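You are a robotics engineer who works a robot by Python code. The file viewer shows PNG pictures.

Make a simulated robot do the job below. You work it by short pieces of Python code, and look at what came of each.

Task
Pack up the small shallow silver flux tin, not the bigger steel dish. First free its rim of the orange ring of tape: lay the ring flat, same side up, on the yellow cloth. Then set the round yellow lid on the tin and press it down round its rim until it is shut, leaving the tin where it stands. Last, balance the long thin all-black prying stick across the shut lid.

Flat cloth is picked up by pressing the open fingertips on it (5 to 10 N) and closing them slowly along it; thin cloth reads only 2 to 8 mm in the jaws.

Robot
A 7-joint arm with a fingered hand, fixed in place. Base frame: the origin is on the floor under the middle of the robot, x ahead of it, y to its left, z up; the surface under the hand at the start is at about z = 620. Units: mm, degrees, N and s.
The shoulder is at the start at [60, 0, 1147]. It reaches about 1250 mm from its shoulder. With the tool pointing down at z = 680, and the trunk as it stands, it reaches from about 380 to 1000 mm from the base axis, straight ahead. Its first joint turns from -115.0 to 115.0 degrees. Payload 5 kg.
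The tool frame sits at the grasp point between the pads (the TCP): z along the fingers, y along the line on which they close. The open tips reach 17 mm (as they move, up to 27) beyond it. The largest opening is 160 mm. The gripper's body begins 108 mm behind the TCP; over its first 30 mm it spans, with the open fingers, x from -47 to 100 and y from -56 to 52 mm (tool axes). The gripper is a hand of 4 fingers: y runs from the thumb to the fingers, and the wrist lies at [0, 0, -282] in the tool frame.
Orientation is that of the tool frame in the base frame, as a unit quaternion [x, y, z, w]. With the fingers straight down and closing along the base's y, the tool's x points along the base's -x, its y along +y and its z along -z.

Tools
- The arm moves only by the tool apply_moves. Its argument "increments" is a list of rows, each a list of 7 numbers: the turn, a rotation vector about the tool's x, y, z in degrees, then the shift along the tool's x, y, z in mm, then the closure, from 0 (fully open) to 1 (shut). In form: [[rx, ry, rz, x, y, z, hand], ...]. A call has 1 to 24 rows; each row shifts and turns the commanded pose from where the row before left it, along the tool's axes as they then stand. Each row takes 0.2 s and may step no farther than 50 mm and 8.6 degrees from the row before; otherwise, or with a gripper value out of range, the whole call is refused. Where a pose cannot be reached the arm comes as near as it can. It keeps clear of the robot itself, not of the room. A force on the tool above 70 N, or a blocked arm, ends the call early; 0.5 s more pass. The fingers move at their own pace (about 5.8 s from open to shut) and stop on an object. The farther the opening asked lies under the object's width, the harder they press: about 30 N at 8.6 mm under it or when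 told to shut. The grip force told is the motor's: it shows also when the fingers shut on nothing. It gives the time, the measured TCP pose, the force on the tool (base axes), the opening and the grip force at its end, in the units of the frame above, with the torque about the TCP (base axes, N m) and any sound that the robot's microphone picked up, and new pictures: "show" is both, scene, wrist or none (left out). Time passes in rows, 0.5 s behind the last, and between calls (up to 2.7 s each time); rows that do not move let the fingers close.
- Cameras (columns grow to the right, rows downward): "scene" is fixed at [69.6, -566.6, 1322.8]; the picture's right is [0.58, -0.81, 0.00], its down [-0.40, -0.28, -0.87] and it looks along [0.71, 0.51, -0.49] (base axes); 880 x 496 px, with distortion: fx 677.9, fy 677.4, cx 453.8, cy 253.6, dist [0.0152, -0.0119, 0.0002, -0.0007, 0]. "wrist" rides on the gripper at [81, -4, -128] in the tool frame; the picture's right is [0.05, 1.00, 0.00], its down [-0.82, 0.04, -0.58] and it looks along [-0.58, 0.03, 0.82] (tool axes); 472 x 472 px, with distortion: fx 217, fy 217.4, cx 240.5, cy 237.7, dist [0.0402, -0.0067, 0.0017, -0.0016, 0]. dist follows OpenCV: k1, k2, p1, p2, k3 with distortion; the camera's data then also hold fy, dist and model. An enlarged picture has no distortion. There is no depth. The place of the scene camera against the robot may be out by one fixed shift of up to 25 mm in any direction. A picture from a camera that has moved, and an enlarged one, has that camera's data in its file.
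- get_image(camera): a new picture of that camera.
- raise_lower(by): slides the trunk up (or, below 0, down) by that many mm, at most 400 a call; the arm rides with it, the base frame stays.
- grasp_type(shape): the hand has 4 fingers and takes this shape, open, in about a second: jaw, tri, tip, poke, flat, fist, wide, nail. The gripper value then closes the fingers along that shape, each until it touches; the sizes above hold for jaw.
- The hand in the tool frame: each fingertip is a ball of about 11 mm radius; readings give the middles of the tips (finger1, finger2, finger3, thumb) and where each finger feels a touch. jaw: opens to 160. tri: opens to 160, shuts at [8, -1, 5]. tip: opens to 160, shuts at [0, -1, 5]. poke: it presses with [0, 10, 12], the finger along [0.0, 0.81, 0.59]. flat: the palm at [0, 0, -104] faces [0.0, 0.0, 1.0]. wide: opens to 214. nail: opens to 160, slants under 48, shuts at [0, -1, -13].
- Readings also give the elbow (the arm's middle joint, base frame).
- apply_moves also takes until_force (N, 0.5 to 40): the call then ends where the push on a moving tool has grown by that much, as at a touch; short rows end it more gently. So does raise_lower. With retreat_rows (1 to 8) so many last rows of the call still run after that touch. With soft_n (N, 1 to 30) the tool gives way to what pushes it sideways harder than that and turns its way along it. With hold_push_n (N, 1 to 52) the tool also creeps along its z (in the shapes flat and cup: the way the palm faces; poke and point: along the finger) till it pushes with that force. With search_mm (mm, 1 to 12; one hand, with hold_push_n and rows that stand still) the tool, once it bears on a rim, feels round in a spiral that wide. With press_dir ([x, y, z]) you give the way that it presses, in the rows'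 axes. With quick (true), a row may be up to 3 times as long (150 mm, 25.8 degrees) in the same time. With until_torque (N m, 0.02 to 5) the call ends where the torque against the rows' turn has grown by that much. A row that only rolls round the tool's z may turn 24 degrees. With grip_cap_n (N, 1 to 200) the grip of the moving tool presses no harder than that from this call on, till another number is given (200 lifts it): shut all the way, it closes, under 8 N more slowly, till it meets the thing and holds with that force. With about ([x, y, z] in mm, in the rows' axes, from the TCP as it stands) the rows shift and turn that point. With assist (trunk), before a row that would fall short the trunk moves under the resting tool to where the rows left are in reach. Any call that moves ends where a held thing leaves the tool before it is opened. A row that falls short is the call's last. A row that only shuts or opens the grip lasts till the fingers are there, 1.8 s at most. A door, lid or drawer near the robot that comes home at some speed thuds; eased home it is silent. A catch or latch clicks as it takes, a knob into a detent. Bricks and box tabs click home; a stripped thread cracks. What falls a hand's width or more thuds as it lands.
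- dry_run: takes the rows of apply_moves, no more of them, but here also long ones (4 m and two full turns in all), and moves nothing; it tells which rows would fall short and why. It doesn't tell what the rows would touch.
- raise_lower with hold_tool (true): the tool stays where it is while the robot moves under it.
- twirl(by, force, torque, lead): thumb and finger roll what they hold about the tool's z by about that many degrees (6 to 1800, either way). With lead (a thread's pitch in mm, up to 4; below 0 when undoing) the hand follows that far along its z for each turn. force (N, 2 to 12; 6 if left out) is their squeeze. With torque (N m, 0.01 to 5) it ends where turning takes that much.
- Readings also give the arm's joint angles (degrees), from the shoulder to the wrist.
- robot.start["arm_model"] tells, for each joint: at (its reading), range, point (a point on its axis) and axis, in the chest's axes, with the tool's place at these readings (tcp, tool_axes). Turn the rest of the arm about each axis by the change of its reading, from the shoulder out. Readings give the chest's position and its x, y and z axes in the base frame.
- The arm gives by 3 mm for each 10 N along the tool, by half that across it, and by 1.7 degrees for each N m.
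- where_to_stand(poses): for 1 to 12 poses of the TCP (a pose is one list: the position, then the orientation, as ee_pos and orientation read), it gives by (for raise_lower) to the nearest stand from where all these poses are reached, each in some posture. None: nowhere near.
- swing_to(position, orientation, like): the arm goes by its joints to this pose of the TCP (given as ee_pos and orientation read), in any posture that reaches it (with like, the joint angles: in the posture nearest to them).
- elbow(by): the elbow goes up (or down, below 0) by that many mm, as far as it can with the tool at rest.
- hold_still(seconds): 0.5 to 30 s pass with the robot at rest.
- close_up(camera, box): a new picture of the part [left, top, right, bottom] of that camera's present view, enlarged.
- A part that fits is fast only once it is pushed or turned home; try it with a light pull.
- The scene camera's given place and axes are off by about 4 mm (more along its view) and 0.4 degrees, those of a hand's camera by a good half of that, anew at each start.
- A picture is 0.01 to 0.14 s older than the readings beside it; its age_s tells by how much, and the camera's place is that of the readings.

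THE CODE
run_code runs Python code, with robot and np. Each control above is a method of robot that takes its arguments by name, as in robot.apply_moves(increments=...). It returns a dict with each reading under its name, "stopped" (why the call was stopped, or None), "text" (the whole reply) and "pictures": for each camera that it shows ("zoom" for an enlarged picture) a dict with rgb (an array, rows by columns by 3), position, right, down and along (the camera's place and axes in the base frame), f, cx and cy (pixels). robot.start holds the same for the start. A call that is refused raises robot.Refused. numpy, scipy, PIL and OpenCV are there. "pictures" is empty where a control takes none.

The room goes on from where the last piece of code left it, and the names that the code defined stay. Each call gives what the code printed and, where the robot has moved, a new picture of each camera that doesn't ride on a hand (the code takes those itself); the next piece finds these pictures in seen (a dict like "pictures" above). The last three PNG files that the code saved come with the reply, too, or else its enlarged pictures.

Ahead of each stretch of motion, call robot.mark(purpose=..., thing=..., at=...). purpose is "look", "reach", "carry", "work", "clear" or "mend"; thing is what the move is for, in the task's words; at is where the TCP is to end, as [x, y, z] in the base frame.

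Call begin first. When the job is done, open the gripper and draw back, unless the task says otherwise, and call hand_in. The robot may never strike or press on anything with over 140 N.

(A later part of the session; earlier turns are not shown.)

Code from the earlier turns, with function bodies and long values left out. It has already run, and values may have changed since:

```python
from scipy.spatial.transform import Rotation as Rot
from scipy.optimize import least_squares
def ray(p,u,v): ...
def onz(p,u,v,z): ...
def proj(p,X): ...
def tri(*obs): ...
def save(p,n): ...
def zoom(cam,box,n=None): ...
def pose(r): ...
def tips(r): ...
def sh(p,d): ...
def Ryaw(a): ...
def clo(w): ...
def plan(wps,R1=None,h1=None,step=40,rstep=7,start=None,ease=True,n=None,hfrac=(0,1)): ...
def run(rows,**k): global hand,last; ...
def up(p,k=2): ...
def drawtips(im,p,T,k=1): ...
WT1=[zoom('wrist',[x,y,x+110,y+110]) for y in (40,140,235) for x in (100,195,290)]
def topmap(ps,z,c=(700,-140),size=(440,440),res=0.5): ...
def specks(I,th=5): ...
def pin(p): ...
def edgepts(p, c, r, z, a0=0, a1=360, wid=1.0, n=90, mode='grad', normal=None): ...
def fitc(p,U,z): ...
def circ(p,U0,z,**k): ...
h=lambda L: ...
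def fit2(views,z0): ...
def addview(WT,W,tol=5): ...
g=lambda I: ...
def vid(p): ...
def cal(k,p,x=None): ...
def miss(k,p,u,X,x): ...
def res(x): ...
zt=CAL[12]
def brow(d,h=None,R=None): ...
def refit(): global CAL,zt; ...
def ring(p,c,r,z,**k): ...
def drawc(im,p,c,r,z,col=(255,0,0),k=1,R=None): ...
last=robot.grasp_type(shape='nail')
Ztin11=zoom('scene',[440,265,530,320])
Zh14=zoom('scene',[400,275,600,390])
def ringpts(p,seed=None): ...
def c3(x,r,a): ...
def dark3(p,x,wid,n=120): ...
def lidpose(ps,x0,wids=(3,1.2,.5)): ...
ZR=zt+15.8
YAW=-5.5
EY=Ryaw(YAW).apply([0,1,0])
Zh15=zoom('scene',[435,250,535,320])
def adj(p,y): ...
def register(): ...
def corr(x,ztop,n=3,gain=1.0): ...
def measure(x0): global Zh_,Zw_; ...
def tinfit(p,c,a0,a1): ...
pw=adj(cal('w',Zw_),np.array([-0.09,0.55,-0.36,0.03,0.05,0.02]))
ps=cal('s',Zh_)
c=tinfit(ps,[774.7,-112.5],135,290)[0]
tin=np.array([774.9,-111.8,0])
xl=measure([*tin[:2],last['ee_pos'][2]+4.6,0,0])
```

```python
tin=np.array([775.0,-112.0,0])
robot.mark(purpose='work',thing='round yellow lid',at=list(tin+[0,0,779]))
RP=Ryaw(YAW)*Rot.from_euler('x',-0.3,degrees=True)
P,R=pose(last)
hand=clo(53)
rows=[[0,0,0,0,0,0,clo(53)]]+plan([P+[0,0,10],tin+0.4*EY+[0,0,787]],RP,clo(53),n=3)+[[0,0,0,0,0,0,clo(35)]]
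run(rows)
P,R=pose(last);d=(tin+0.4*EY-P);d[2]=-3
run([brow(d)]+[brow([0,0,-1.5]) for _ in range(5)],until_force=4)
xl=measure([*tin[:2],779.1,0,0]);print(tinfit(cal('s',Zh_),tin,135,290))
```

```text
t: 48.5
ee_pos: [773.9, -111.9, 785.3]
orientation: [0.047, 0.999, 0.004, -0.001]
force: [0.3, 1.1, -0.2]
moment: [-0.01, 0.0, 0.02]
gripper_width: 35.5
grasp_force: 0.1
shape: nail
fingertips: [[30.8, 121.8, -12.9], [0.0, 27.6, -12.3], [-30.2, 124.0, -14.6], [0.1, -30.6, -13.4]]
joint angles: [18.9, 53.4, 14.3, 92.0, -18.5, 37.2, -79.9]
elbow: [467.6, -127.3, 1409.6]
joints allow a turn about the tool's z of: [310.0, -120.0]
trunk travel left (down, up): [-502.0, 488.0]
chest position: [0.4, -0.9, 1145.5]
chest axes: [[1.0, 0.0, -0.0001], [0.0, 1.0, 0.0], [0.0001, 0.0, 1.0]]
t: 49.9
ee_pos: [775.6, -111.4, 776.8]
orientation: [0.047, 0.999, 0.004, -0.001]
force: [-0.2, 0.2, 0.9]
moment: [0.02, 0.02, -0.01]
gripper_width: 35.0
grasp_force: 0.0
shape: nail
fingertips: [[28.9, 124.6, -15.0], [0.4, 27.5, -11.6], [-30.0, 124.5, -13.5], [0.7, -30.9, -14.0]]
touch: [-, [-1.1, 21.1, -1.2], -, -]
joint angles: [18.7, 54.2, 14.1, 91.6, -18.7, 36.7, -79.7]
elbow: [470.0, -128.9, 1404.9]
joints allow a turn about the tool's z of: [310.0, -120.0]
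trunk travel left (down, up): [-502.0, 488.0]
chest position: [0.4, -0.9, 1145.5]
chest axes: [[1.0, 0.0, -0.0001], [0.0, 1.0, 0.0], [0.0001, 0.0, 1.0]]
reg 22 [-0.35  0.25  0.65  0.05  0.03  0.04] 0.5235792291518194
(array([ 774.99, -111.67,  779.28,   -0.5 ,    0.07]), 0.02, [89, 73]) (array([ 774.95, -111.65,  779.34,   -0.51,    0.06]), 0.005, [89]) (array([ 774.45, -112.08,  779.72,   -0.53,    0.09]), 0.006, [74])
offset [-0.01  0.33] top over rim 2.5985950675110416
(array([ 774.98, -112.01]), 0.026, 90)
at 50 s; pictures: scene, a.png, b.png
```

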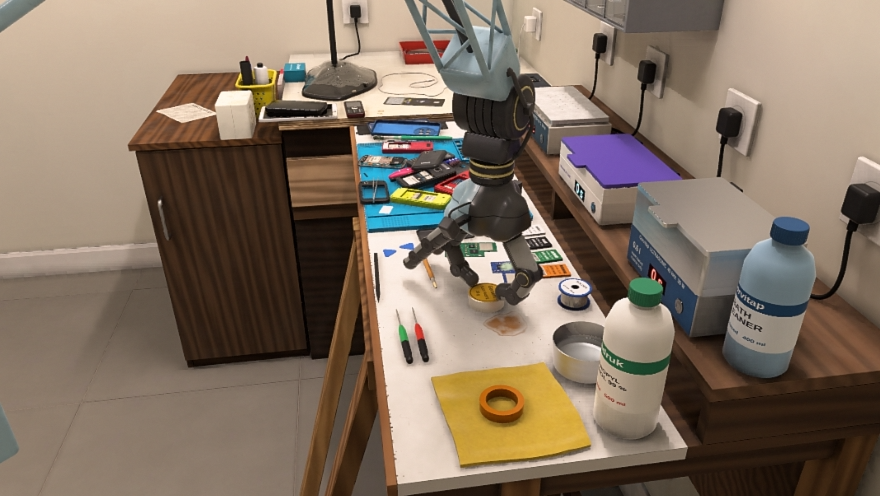

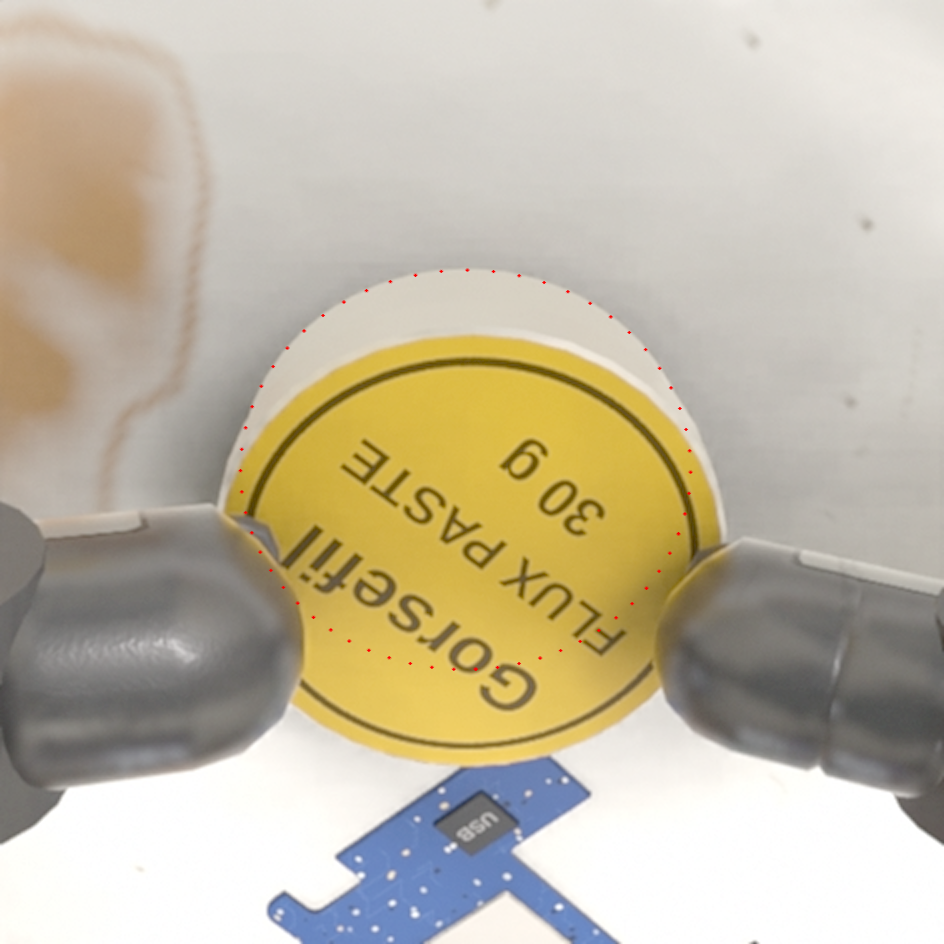

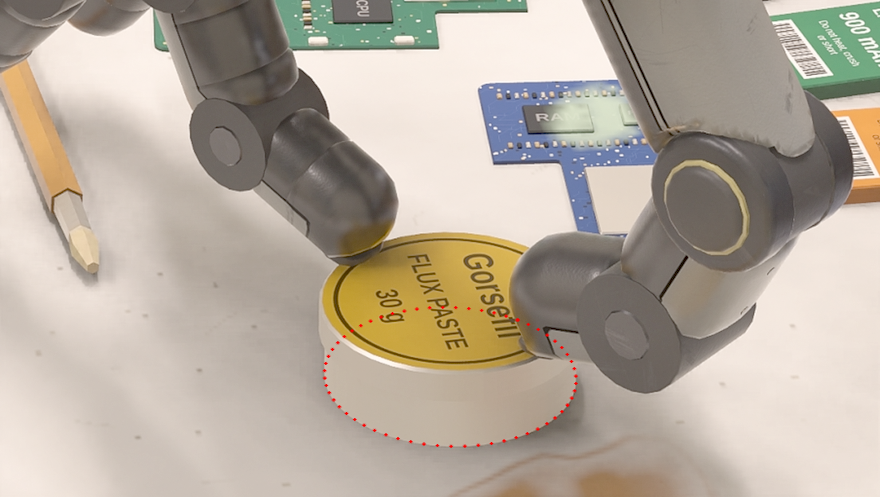

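```python
robot.mark(purpose='work',thing='round yellow lid',at=list(tin+[0,0,773]))
run([[0,0,0,0,0,0,hand]]*6,hold_push_n=30)
xl=measure([*tin[:2],778.3,0,0]);print(tinfit(cal('s',Zh_),tin,135,290))
```

```text
t: 51.7
ee_pos: [777.6, -112.9, 770.9]
orientation: [0.048, 0.999, 0.0, 0.002]
force: [-3.6, -0.7, 26.8]
mean force: [-3.68, -0.46, 20.45]
moment: [-0.14, 0.01, -0.04]
gripper_width: 38.9
grasp_force: 4.8
shape: nail
fingertips: [[30.3, 103.3, -0.1], [-0.1, 27.0, -14.9], [-30.0, 102.9, 0.5], [-0.5, -29.2, -16.6]]
touch: [-, [1.7, 20.3, -4.6], -, [-0.8, -26.6, -4.7]]
joint angles: [18.3, 54.8, 13.6, 91.4, -19.0, 35.9, -79.3]
elbow: [473.8, -124.2, 1401.5]
joints allow a turn about the tool's z of: [310.0, -120.0]
trunk travel left (down, up): [-502.0, 488.0]
chest position: [-1.5, 0.5, 1146.7]
chest axes: [[1.0, 0.0, 0.0014], [0.0, 1.0, -0.0002], [-0.0014, 0.0002, 1.0]]
heard: snap
reg 21 [-0.72 -0.39  0.6  -0.1  -0.06 -0.  ] 0.5433334118680163
(array([ 775.39, -112.01,  777.78,    0.23,    0.07]), 0.025, [87, 77]) (array([ 775.34, -111.98,  777.84,    0.22,    0.06]), 0.004, [88]) (array([ 775.04, -112.31,  778.07,    0.2 ,    0.07]), 0.007, [76])
offset [ 0.39 -0.01] top over rim 1.0959607963841336
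(array([ 775.55, -111.98]), 0.034, 90)
at 52 s; pictures: scene, a.png, b.png
```

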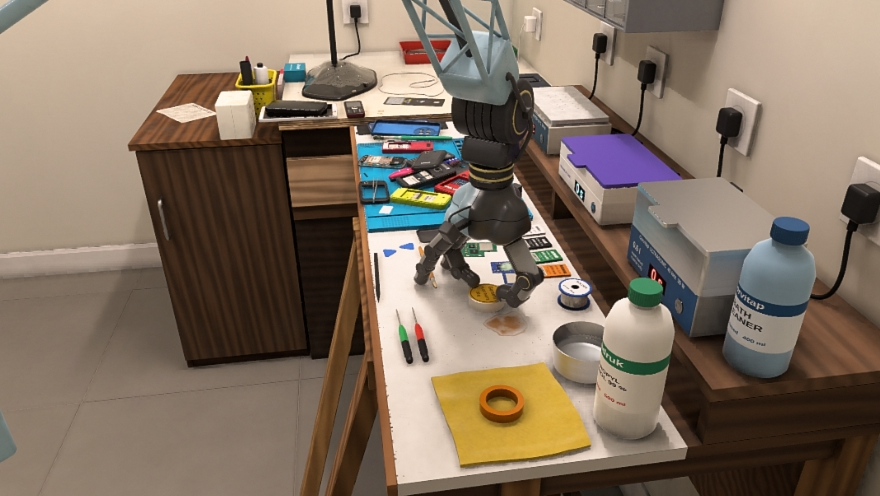

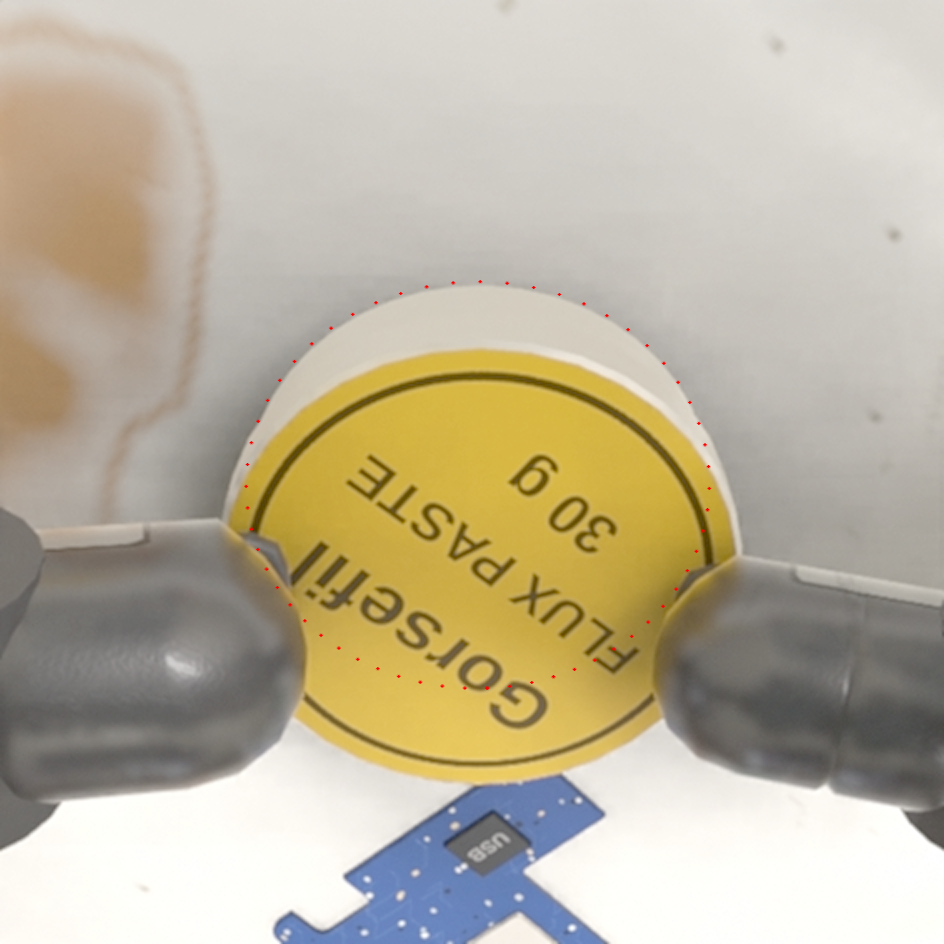

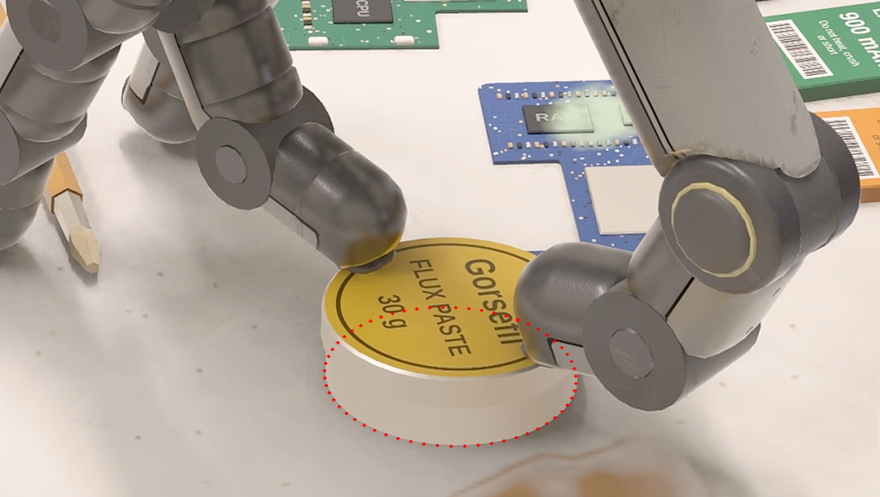

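```python
tin=np.array([775.45,-112.0,0])
robot.mark(purpose='work',thing='round yellow lid',at=list(tin+[0,0,772]))
rows=[brow([0,0,10],hand,RP),brow([0,0,12],hand,RP)]+[[0,0,-a,0,0,0,hand] for a in (12,20,21,21,20,11.5)]
print(robot.dry_run(increments=rows)['text'])
run(rows);print(tips(last))
xl=measure([*tin[:2],777.8,0,0]);print(tinfit(cal('s',Zh_),tin,135,290))
```

```text
every row is in reach
fingertips at the last pose, as now bent (base frame): [[681.0, -158.0, 781.0], [751.0, -116.0, 796.0], [670.0, -99.0, 782.0], [807.0, -106.0, 798.0]]
t: 52.8
ee_pos: [775.9, -112.1, 782.6]
orientation: [-0.152, 0.988, 0.002, 0.0]
force: [0.4, 0.1, 0.4]
moment: [-0.02, -0.01, 0.05]
gripper_width: 33.0
grasp_force: 0.1
shape: nail
fingertips: [[30.1, 121.3, -11.5], [-0.2, 27.0, -11.9], [-30.1, 120.5, -12.0], [1.0, -29.7, -14.2]]
joint angles: [22.2, 54.6, 19.3, 91.8, -25.7, 38.1, -97.4]
elbow: [465.7, -151.3, 1403.0]
joints allow a turn about the tool's z of: [330.0, -100.0]
trunk travel left (down, up): [-502.0, 488.0]
chest position: [-0.3, 0.3, 1147.3]
chest axes: [[1.0, 0.0, 0.0], [0.0, 1.0, 0.0002], [0.0, -0.0002, 1.0]]
stopped in row 4: the held thing left the tool; the commanded pose is now the measured one
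[[ 710.74   -5.5   794.56]
 [ 767.98  -86.34  794.61]
 [ 768.4    11.83  795.09]
 [ 783.88 -140.78  796.68]]
reg 18 [-0.08  1.16 -0.1  -0.05 -0.41  0.67] 1.1727271866996674
(array([ 774.71, -110.41,  777.97,   -0.  ,    0.04]), 0.014, [94, 93]) (array([ 774.67, -110.4 ,  778.02,   -0.01,    0.08]), 0.006, [94]) (array([ 773.94, -110.94,  778.57,   -0.06,    0.06]), 0.006, [93])
offset [-0.74  1.59] top over rim 1.2892447436584007
(array([ 774.82, -110.4 ]), 0.028, 90)
at 53 s; pictures: scene, a.png, b.png
```

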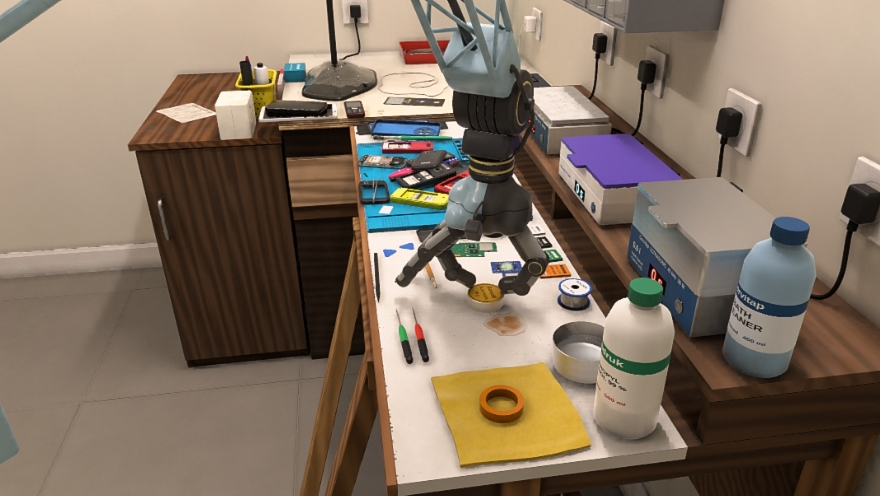

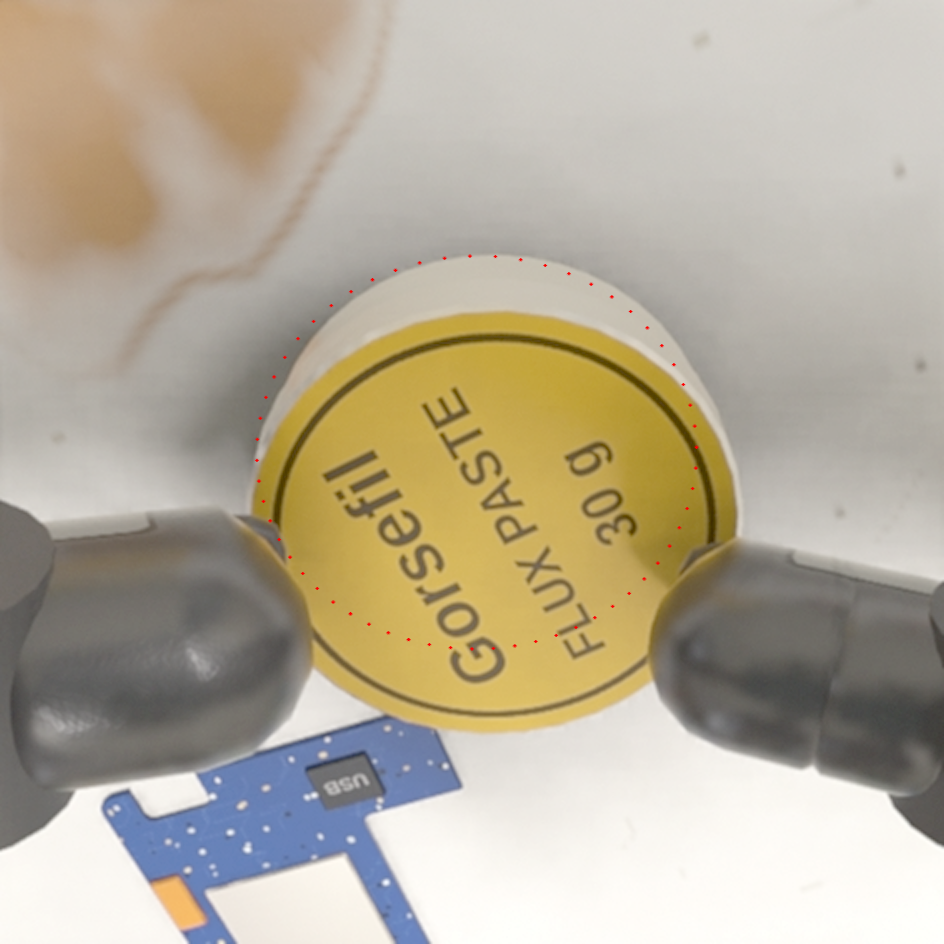

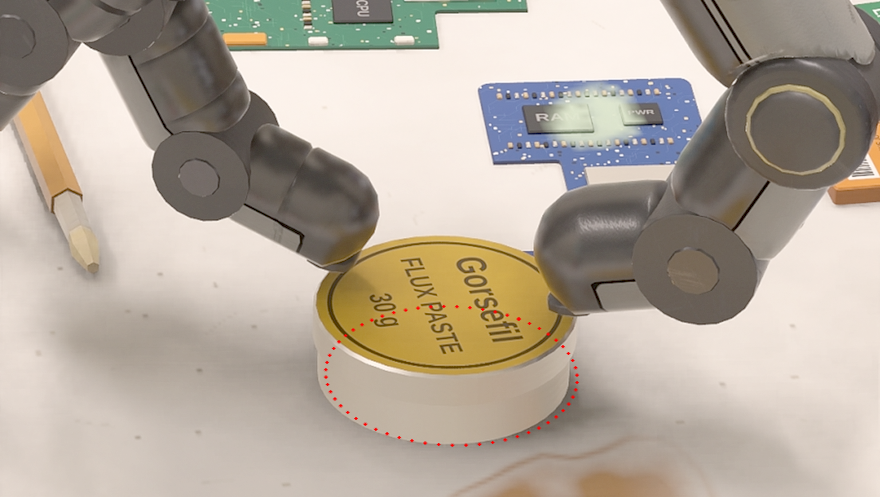

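```python
tin=np.array([774.75,-110.4,0])
def yawof(R): 
    v=R.apply([0,1,0]);return np.degrees(np.arctan2(v[1],v[0]))-90
P,R=pose(last);y0=yawof(R);print(y0)
robot.mark(purpose='work',thing='round yellow lid',at=list(tin+[0,0,772]))
RP2=Ryaw(100)*Rot.from_euler('x',-0.6,degrees=True)
rest=100-y0-8-7
r0=brow([0,0,2]);r0[2]=-8
rows=[r0]+[[0,0,-rest/3,0,0,0,hand]]*3
Rm=R*Rot.from_euler('z',-8-rest,degrees=True)
rows+=plan([tin+[-1,0,779]],RP2,hand,start=(P+[0,0,2],Rm),n=2,ease=False)
run(rows);print(tips(last))
xl=measure([*tin[:2],777.9,0,0]);Zh_=zoom('scene',[380,250,580,370],'b.png')
```

```text
17.492393464627142
t: 54.6
ee_pos: [775.4, -109.6, 779.4]
orientation: [0.767, -0.642, -0.006, 0.006]
force: [0.4, 0.4, 0.2]
moment: [0.02, -0.02, 0.02]
gripper_width: 34.5
grasp_force: 0.1
shape: nail
fingertips: [[29.6, 124.3, -13.8], [-0.2, 27.6, -11.6], [-29.3, 124.1, -15.4], [1.0, -29.7, -14.2]]
joint angles: [33.1, 60.2, 36.8, 91.4, -46.9, 46.0, -165.7]
elbow: [452.2, -223.9, 1366.9]
joints allow a turn about the tool's z of: [360.0, -20.0]
trunk travel left (down, up): [-502.0, 488.0]
chest position: [-0.3, 0.6, 1147.4]
chest axes: [[1.0, -0.0001, 0.0], [0.0001, 1.0, 0.0], [0.0, 0.0, 1.0]]
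[[ 658.5  -160.6   795.25]
 [ 748.4  -114.24  791.47]
 [ 648.36 -102.58  796.94]
 [ 805.05 -105.33  793.09]]
reg 5 [ 2.46 -0.41  0.47 -0.01 -0.16 -0.02] 1.0294867966934533
(array([ 774.47, -110.57,  778.13,   -0.16,   -0.12]), 0.016, [90, 44]) (array([ 774.43, -110.43,  777.88,    0.02,   -0.14]), 0.005, [90]) (array([ 766.46, -115.33,  784.19,    0.04,    0.3 ]), 0.005, [44])
offset [-0.28 -0.17] top over rim 1.4448418681300836
at 55 s; pictures: scene, a.png, b.png
```

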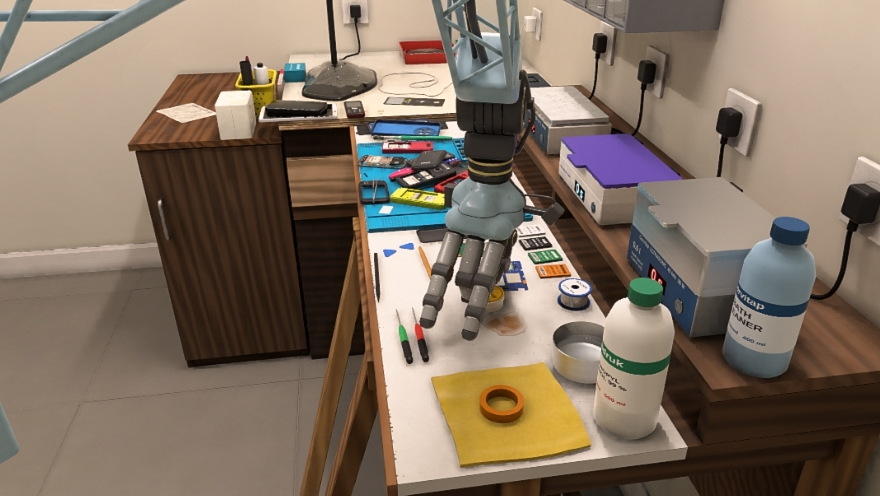

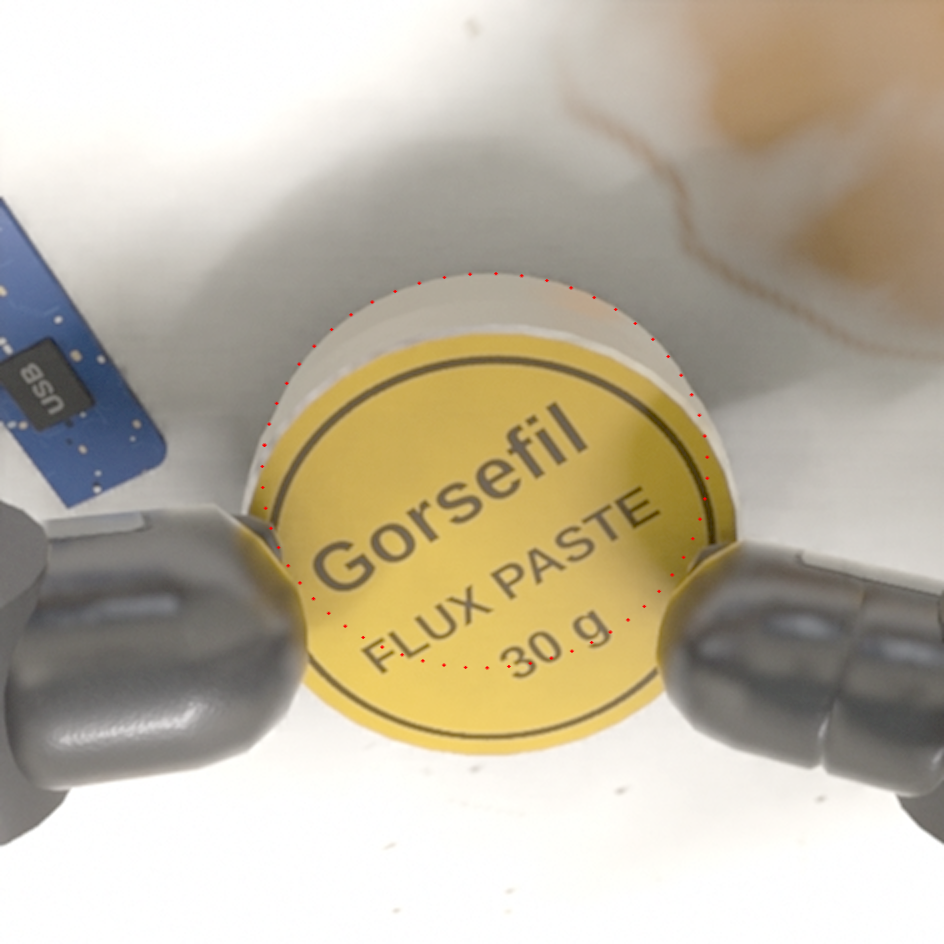

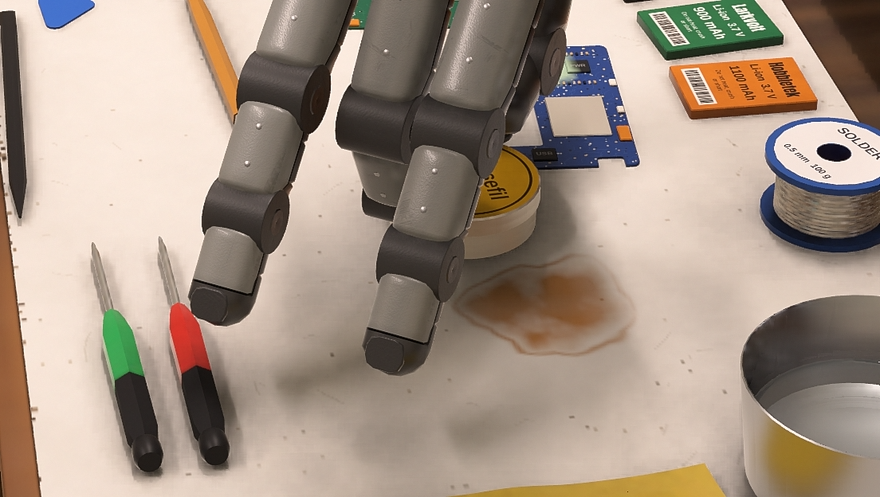

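```python
W20=robot.get_image(camera='wrist')['pictures']['wrist']
u=proj(cal('w',W20),[[790,115,763],[683,15,763]]);print(u)
c=u.mean(0);Zst20=zoom('wrist',[c[0]-55,c[1]-55,c[0]+55,c[1]+55]);y20=register()
robot.mark(purpose='work',thing='round yellow lid',at=list(tin+[0,0,772]))
run([brow([-1.6,-.7,-1.5])]+[[0,0,0,0,0,0,hand]]*7,hold_push_n=30)
xl=measure([*tin[:2],777.8,0,0]);Zh_=zoom('scene',[380,250,580,370],'b.png');save(up(Zst20),'c.png')
```

```text
[[189.91 356.24]
 [291.75 321.09]]
reg 3 [ 2.33 -0.44  0.42 -0.03 -0.19 -0.04] 1.125612591053729
t: 56.7
ee_pos: [775.1, -109.6, 776.0]
orientation: [0.766, -0.643, -0.001, 0.004]
force: [-1.5, 1.4, 33.7]
mean force: [-1.05, 1.28, 26.67]
moment: [-0.03, 0.09, -0.02]
gripper_width: 35.6
grasp_force: 0.1
shape: nail
fingertips: [[29.6, 124.3, -13.8], [-0.2, 27.6, -11.6], [-29.3, 124.1, -15.4], [1.0, -29.7, -14.2]]
touch: [-, [-0.1, 21.8, -0.9], -, [-0.3, -21.6, -1.4]]
joint angles: [32.9, 60.4, 36.4, 91.5, -47.3, 45.0, -165.2]
elbow: [455.1, -223.1, 1364.8]
joints allow a turn about the tool's z of: [360.0, -20.0]
trunk travel left (down, up): [-502.0, 488.0]
chest position: [-1.9, -0.2, 1146.2]
chest axes: [[1.0, 0.0, 0.0018], [0.0, 1.0, -0.0003], [-0.0018, 0.0003, 1.0]]
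reg 21 [ 1.37 -1.17  0.5   0.   -0.07 -0.06] 0.5861144658874273
(array([ 774.8 , -110.52,  777.71,    0.03,   -0.26]), 0.018, [87, 45]) (array([ 774.81, -110.54,  777.8 ,   -0.14,   -0.25]), 0.005, [87]) (array([ 762.45, -117.9 ,  786.95,   -0.04,    0.26]), 0.004, [44])
offset [ 0.05 -0.12] top over rim 1.0332562240572543
at 57 s; pictures: scene, a.png, b.png, c.png
```

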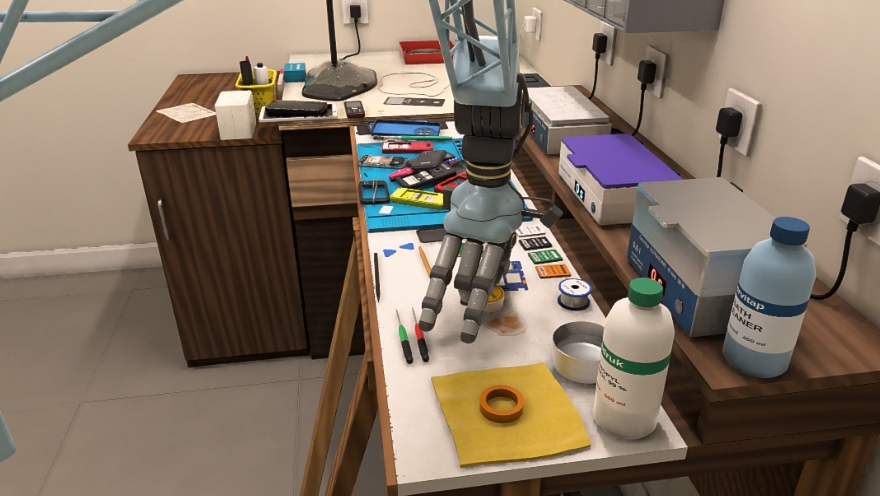

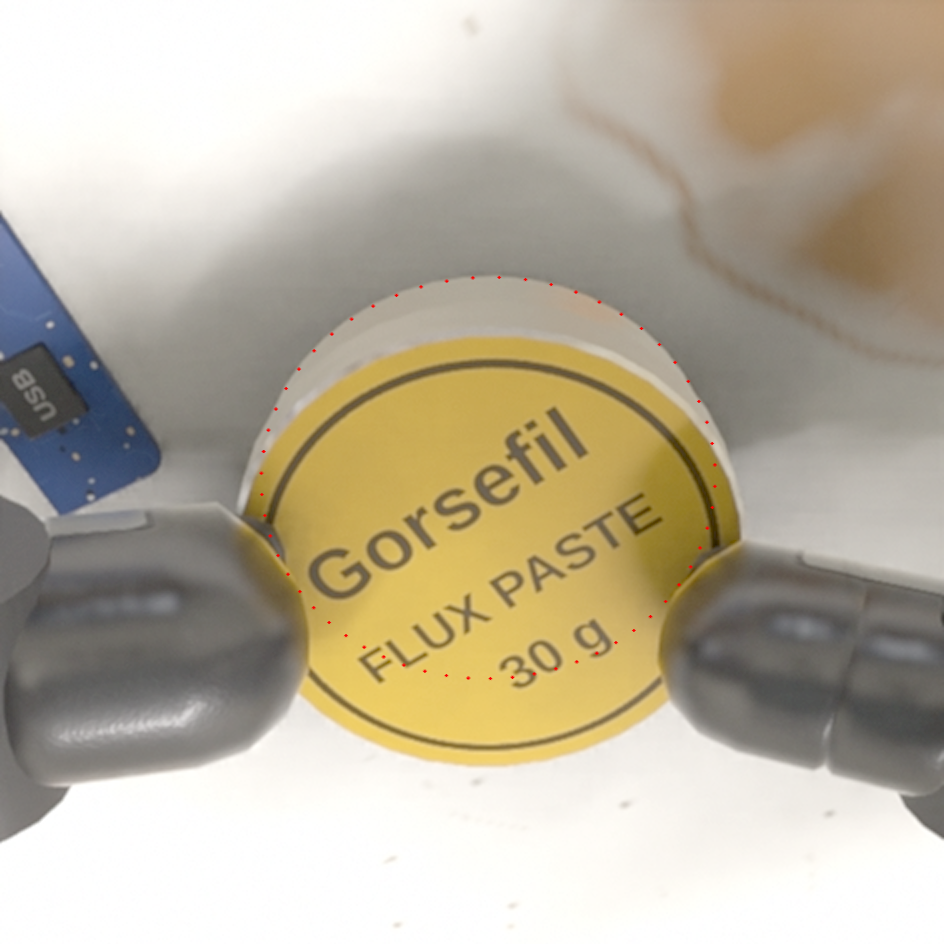

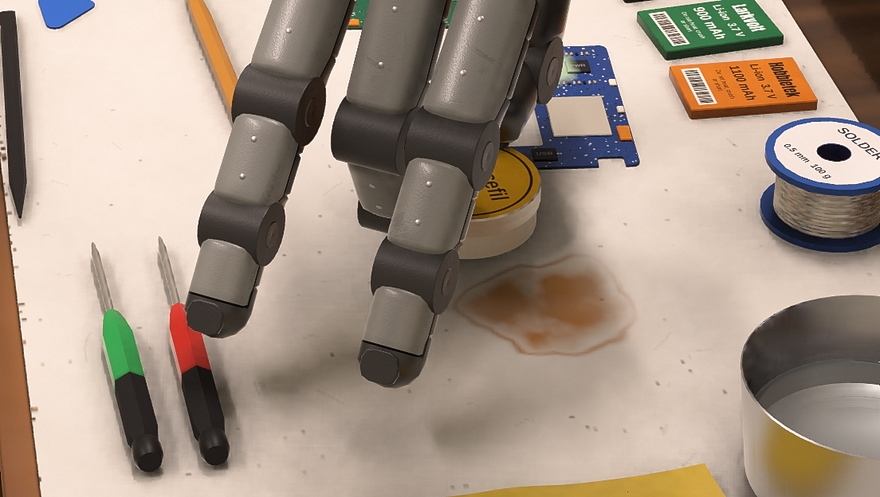

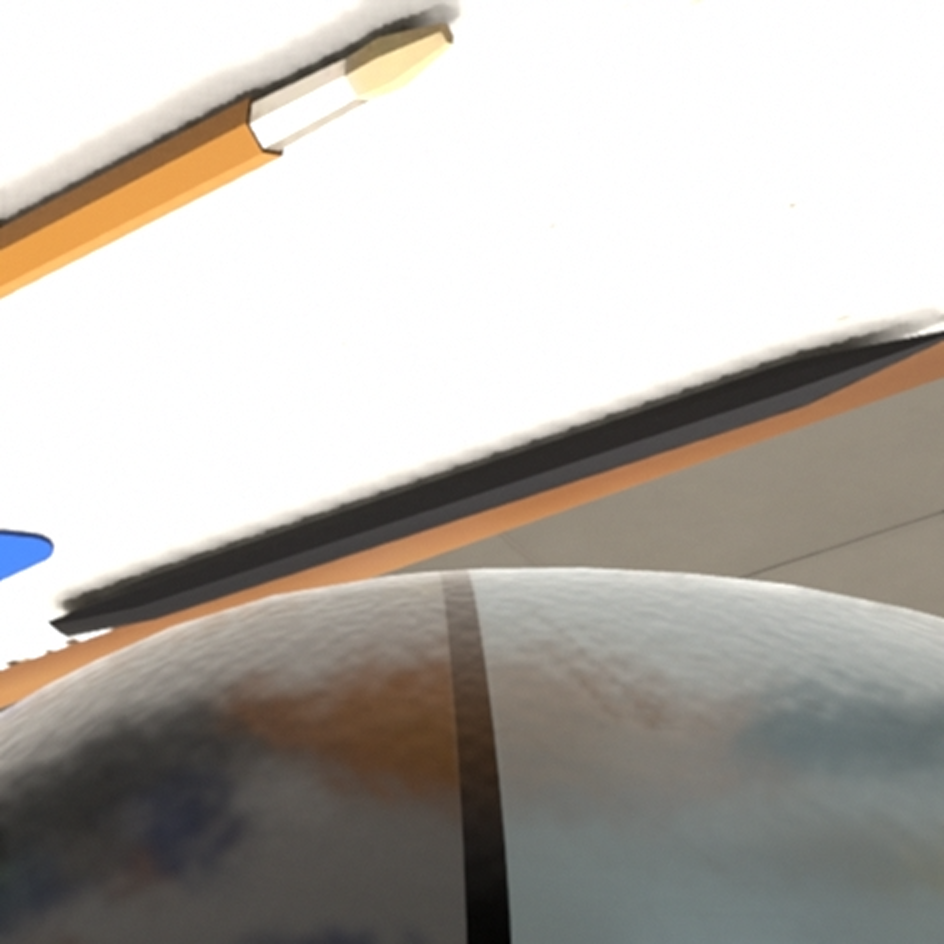

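```python
Zst21=zoom('scene',[330,245,430,310])
pw=adj(cal('w',Zst20),y20)
save(g(Zst21['rgb']),'a.png')
A,fs=topmap([cal('s',Zst21)],zt+3,c=(737,65),size=(100,200),res=.25)
B,_=topmap([pw],zt+3,c=(737,65),size=(100,200),res=.25)
C_,_=topmap([cal('w',p) for p in WT1],zt+3,c=(737,65),size=(100,200),res=.25)
save(g(np.hstack([A,B,C_])),'b.png')
save(zoom('scene',[350,440,450,496]),'c.png')
```

```text
at 57 s; pictures: a.png, b.png, c.png
```

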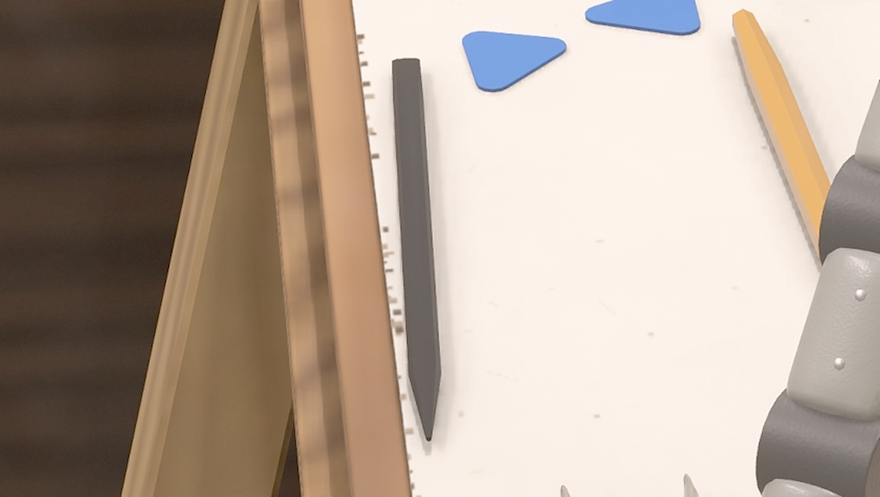

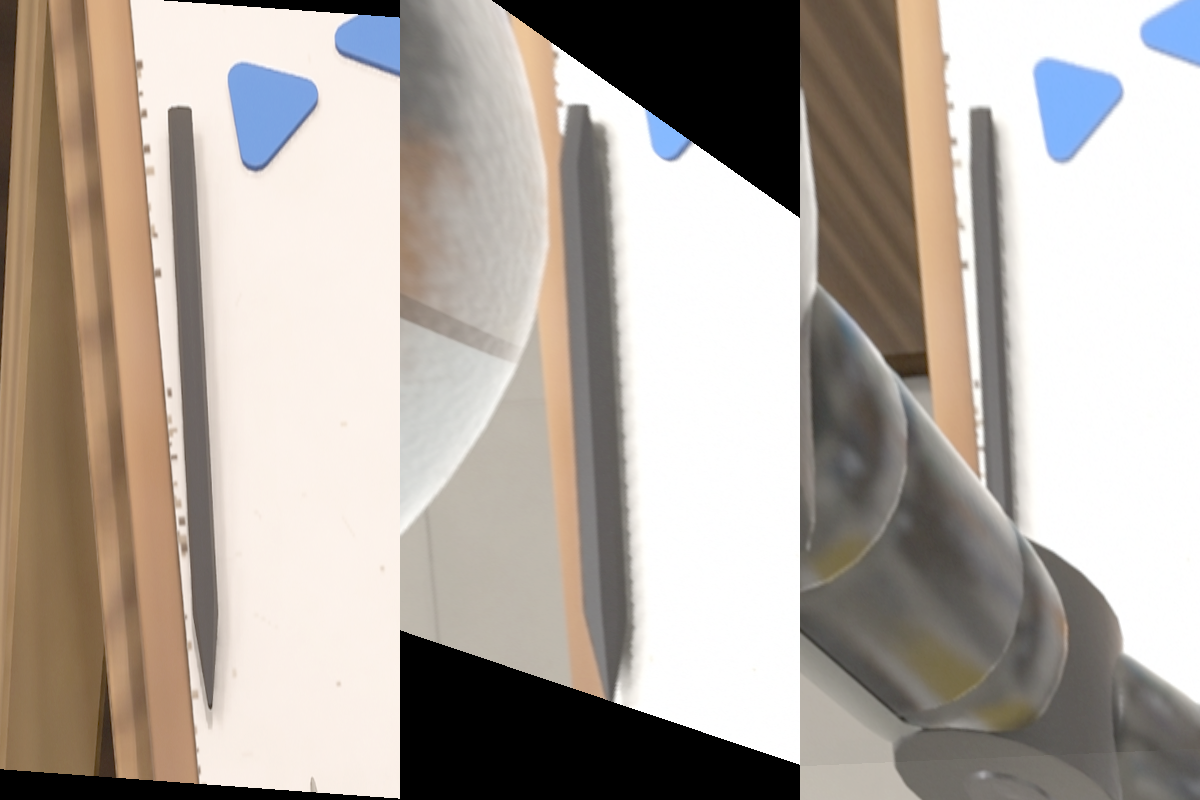

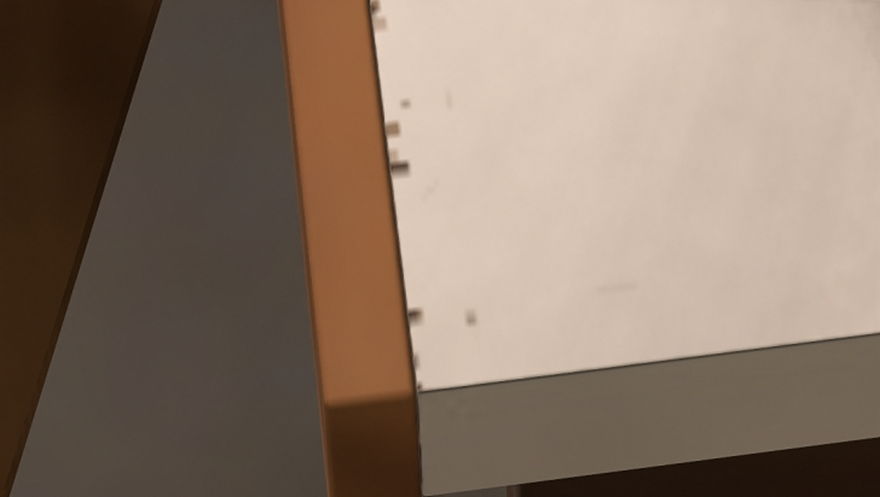

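```python
Sa,Sb=fs(np.array(180.),np.array(107.)),fs(np.array(210.),np.array(709.))
SD=(Sa-Sb)/np.linalg.norm(Sa-Sb);SC=(Sa+Sb)/2+1.5*SD;SC[2]=0;SY=np.degrees(np.arctan2(SD[1],SD[0]));SN=np.array([-SD[1],SD[0],0]);print(Sa,Sb,SC,SY)
RS=Ryaw(SY)*Rot.from_euler('x',-0.5,degrees=True)
G=SC-2.5*SN
robot.mark(purpose='reach',thing='black prying stick',at=list(G+[0,0,760]))
P,R=pose(last)
rows=[brow([0,0,8]),brow([0,0,10])]
P1=P+[-1,0,8]
rows+=plan([P1+[0,0,30],G+[0,0,812],G+[0,0,773]],RS,clo(12),start=(P1,R),step=30)
print(robot.dry_run(increments=rows)['text'])
run(rows,show='wrist');r22=last;print(tips(last))
W22=last['pictures']['wrist'];Zw22=zoom('wrist',[110,90,370,350]);Zh22=zoom('scene',[320,225,450,310])
save(g(up(Zw22)),'a.png');save(g(Zh22['rgb']),'b.png');Ztin22=zoom('scene',[440,265,530,320],'c.png')
```

```text
[789.9  115.91 763.88] [679.43  13.43 763.88] [735.76  65.69   0.  ] 42.85291131078638
every row is in reach
fingertips at the last pose, as now bent (base frame): [[631.0, 134.0, 784.0], [718.0, 84.0, 780.0], [675.0, 175.0, 785.0], [757.0, 41.0, 782.0]]
t: 59.9
ee_pos: [737.2, 62.8, 768.2]
orientation: [-0.365, 0.931, 0.006, -0.003]
force: [0.4, -0.8, -0.3]
moment: [0.02, 0.0, 0.01]
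gripper_width: 13.8
grasp_force: 0.0
shape: nail
fingertips: [[29.8, 121.5, -13.0], [0.2, 14.8, -12.2], [-30.0, 121.2, -12.3], [-0.1, -20.0, -15.3]]
joint angles: [11.8, 53.8, 23.2, 99.0, -33.1, 34.6, -102.1]
elbow: [480.4, -67.6, 1409.4]
joints allow a turn about the tool's z of: [350.0, -90.0]
trunk travel left (down, up): [-502.0, 488.0]
chest position: [0.6, -0.3, 1145.8]
chest axes: [[1.0, 0.0, -0.0001], [0.0, 1.0, 0.0], [0.0001, 0.0, 1.0]]
[[632.9  131.55 782.86]
 [727.12  73.41 780.6 ]
 [676.96 171.98 782.08]
 [751.02  48.06 783.23]]
at 60 s; pictures: scene, a.png, b.png, c.png
```

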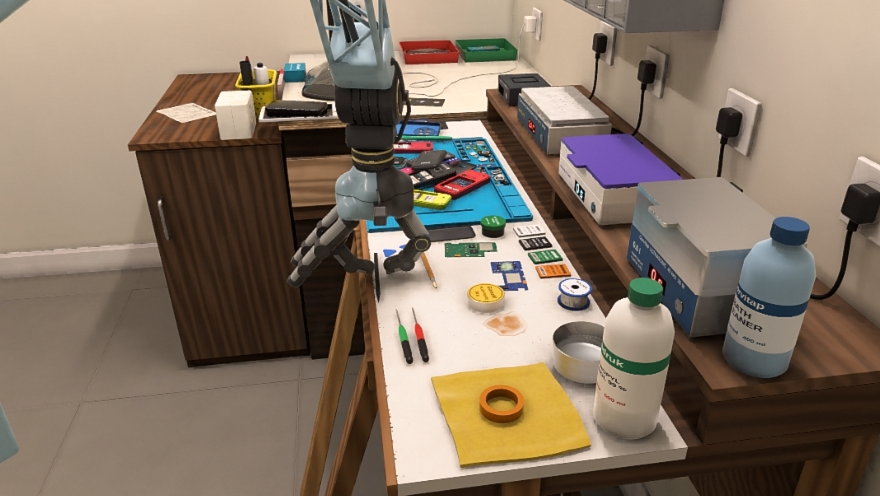

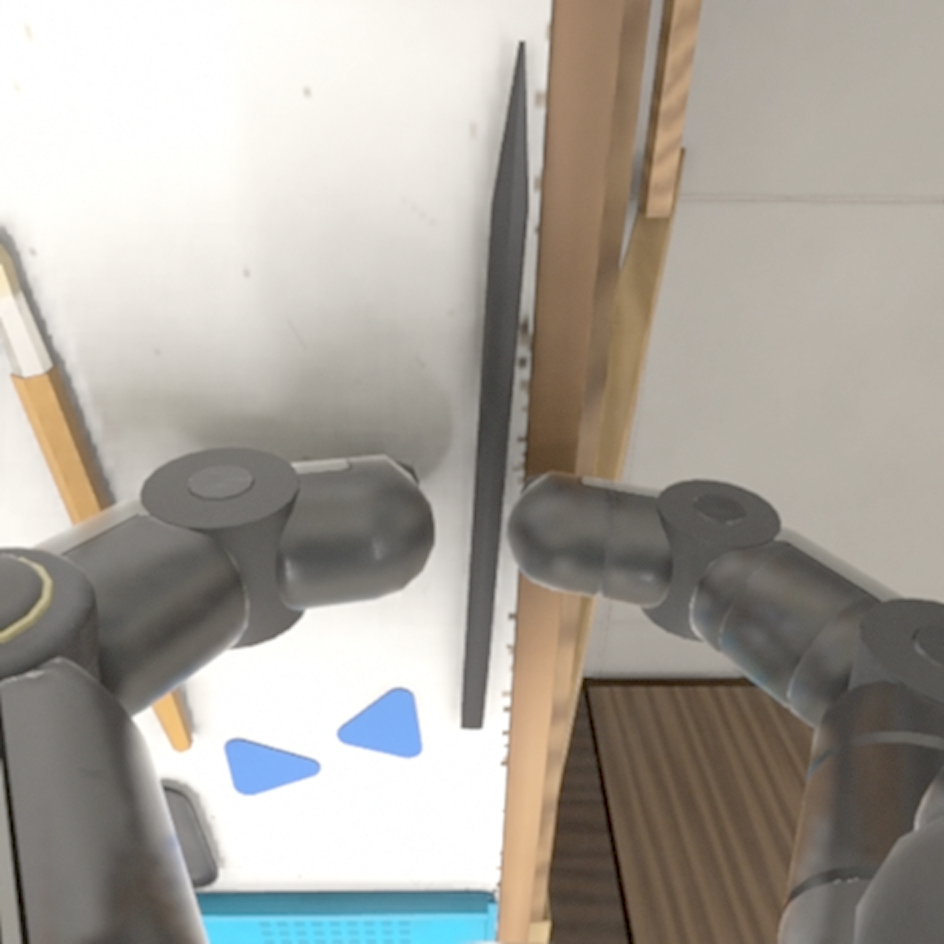

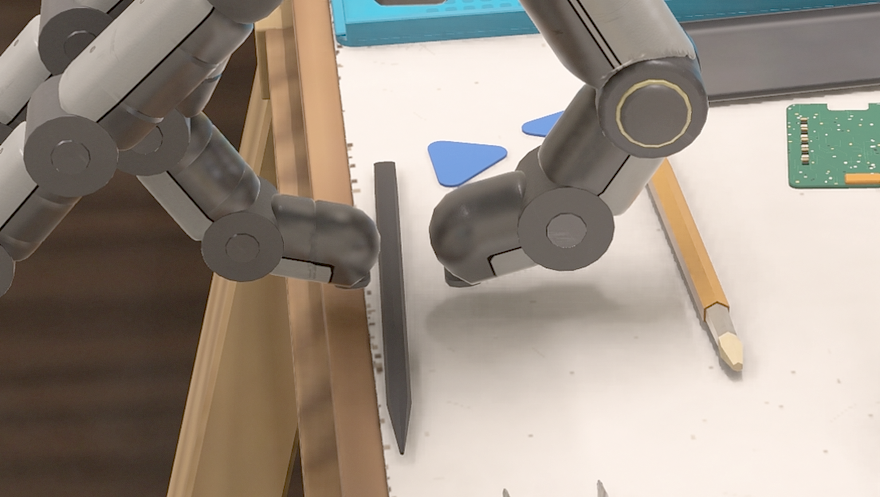

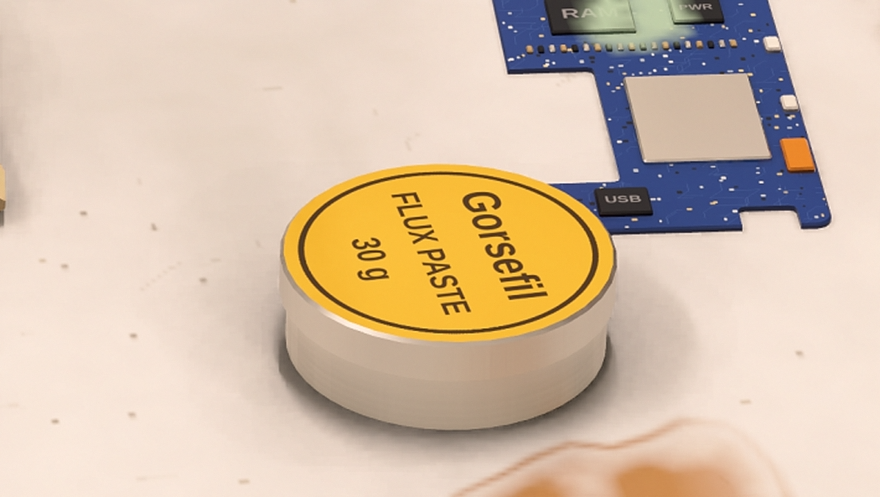

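```python
P,R=pose(last);pw=cal('w',Zw22);ps=cal('s',Zh22)
print('lid',lidpose([cal('s',Ztin22)],[*tin[:2],777.9,0,0]),ring(cal('s',Ztin22),tin,23.7,777.9,mode='dark',wid=1.5)[:2],tinfit(cal('s',Ztin22),tin,135,290))
def st(X): return np.array([(X-SC)@SD,(X-SC)@SN,X[2]-zt])
for n,a,b in [('tip',(522,42),(402,454)),('flat',(471.5,728),(384.5,162)),('thumb hub',(220,482),(567,230)),('finger hub',(720,508),(241,247))]:
    X,e=tri((pw,*h([a])[0]),(ps,*b));print(n,st(X),e,R.inv().apply(X-P), st(onz(pw,*h([a])[0],zt+3)),st(onz(ps,*b,zt+3)))
def onplane(p,u,v,P0,n):
    o,d=ray(p,u,v);return o+d*((P0-o)@n)/(d@n)
for n,b in [('f nail',(370,281)),('t nail',(445,276)),('f ball edge',(379,241)),('t ball edge',(430,230))]:
    print(n,st(onplane(ps,*b,P,R.apply([1,0,0]))))
print('TCP',st(P),'white edge',st(onz(ps,368,297,zt)))
```

```text
lid (array([ 774.57, -110.87,  778.16,   -0.04,    0.01]), 0.003, [120]) (array([ 774.92, -110.64,   23.7 ]), 0.017128829900295628) (array([ 774.89, -110.69]), 0.029, 90)
tip [-76.68   0.3    2.99] [0.4, 0.4] [75.76  3.29  4.46] [-76.66   0.66   3.  ] [-76.74  -0.07   3.  ]
flat [71.11  0.42  4.51] [0.3, 0.3] [-72.03   3.53   2.77] [72.94  0.87  3.  ] [73.68  0.09  3.  ]
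thumb hub [-13.5  -45.98  27.66] [0.4, 0.4] [ 12.58 -42.62 -20.9 ] [  1.71 -53.51   3.  ] [ 29.25 -48.45   3.  ]
finger hub [-12.62  38.32  28.35] [0.1, 0.1] [ 11.75  41.68 -20.46] [ 3.63 49.14  3.  ] [30.9  40.12  3.  ]
f nail [-0.91  5.7   8.63]
t nail [ -0.92 -14.14   8.73]
f ball edge [-0.89  2.68 20.7 ]
t ball edge [ -0.9  -10.85  23.1 ]
TCP [-0.91 -3.1   7.32] white edge [5.31 6.55 0.  ]
at 60 s; pictures: none, as the robot has not moved
```

```python
tin=np.array([774.9,-110.66,0])
robot.mark(purpose='reach',thing='black prying stick',at=list(G+[0,0,760]))
run([brow(.5*SN+.8*SD+[0,0,-2.5]),brow([0,0,-2.5])]+[brow([0,0,-1.2]) for _ in range(6)],until_force=3)
P,R=pose(last);Zh23=zoom('scene',[335,240,435,305]);Zw23=zoom('wrist',[160,150,320,310])
save(g(Zh23['rgb']),'a.png');save(g(up(Zw23)),'b.png');print(st(P))
```

```text
t: 62.2
ee_pos: [737.5, 63.9, 758.2]
orientation: [-0.365, 0.931, 0.005, -0.003]
force: [-0.2, 0.4, 1.4]
moment: [-0.06, -0.02, 0.0]
gripper_width: 12.8
grasp_force: 0.0
shape: nail
fingertips: [[29.5, 124.7, -14.6], [0.1, 17.1, -12.0], [-30.0, 124.2, -15.1], [0.2, -18.0, -14.7]]
touch: [-, -, -, [-0.2, -19.4, -2.1]]
joint angles: [11.3, 54.6, 22.7, 98.8, -33.4, 34.0, -101.7]
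elbow: [486.1, -67.9, 1403.3]
joints allow a turn about the tool's z of: [350.0, -90.0]
trunk travel left (down, up): [-502.0, 488.0]
chest position: [0.5, -0.2, 1145.8]
chest axes: [[1.0, 0.0, 0.0], [0.0, 1.0, -0.0001], [0.0, 0.0001, 1.0]]
stopped in row 8: the force on the tool changed by as much as was asked; the commanded pose now lies on the row's line, as far along as the tool got
[ 0.05 -2.49 -2.68]
at 62 s; pictures: scene, a.png, b.png
```

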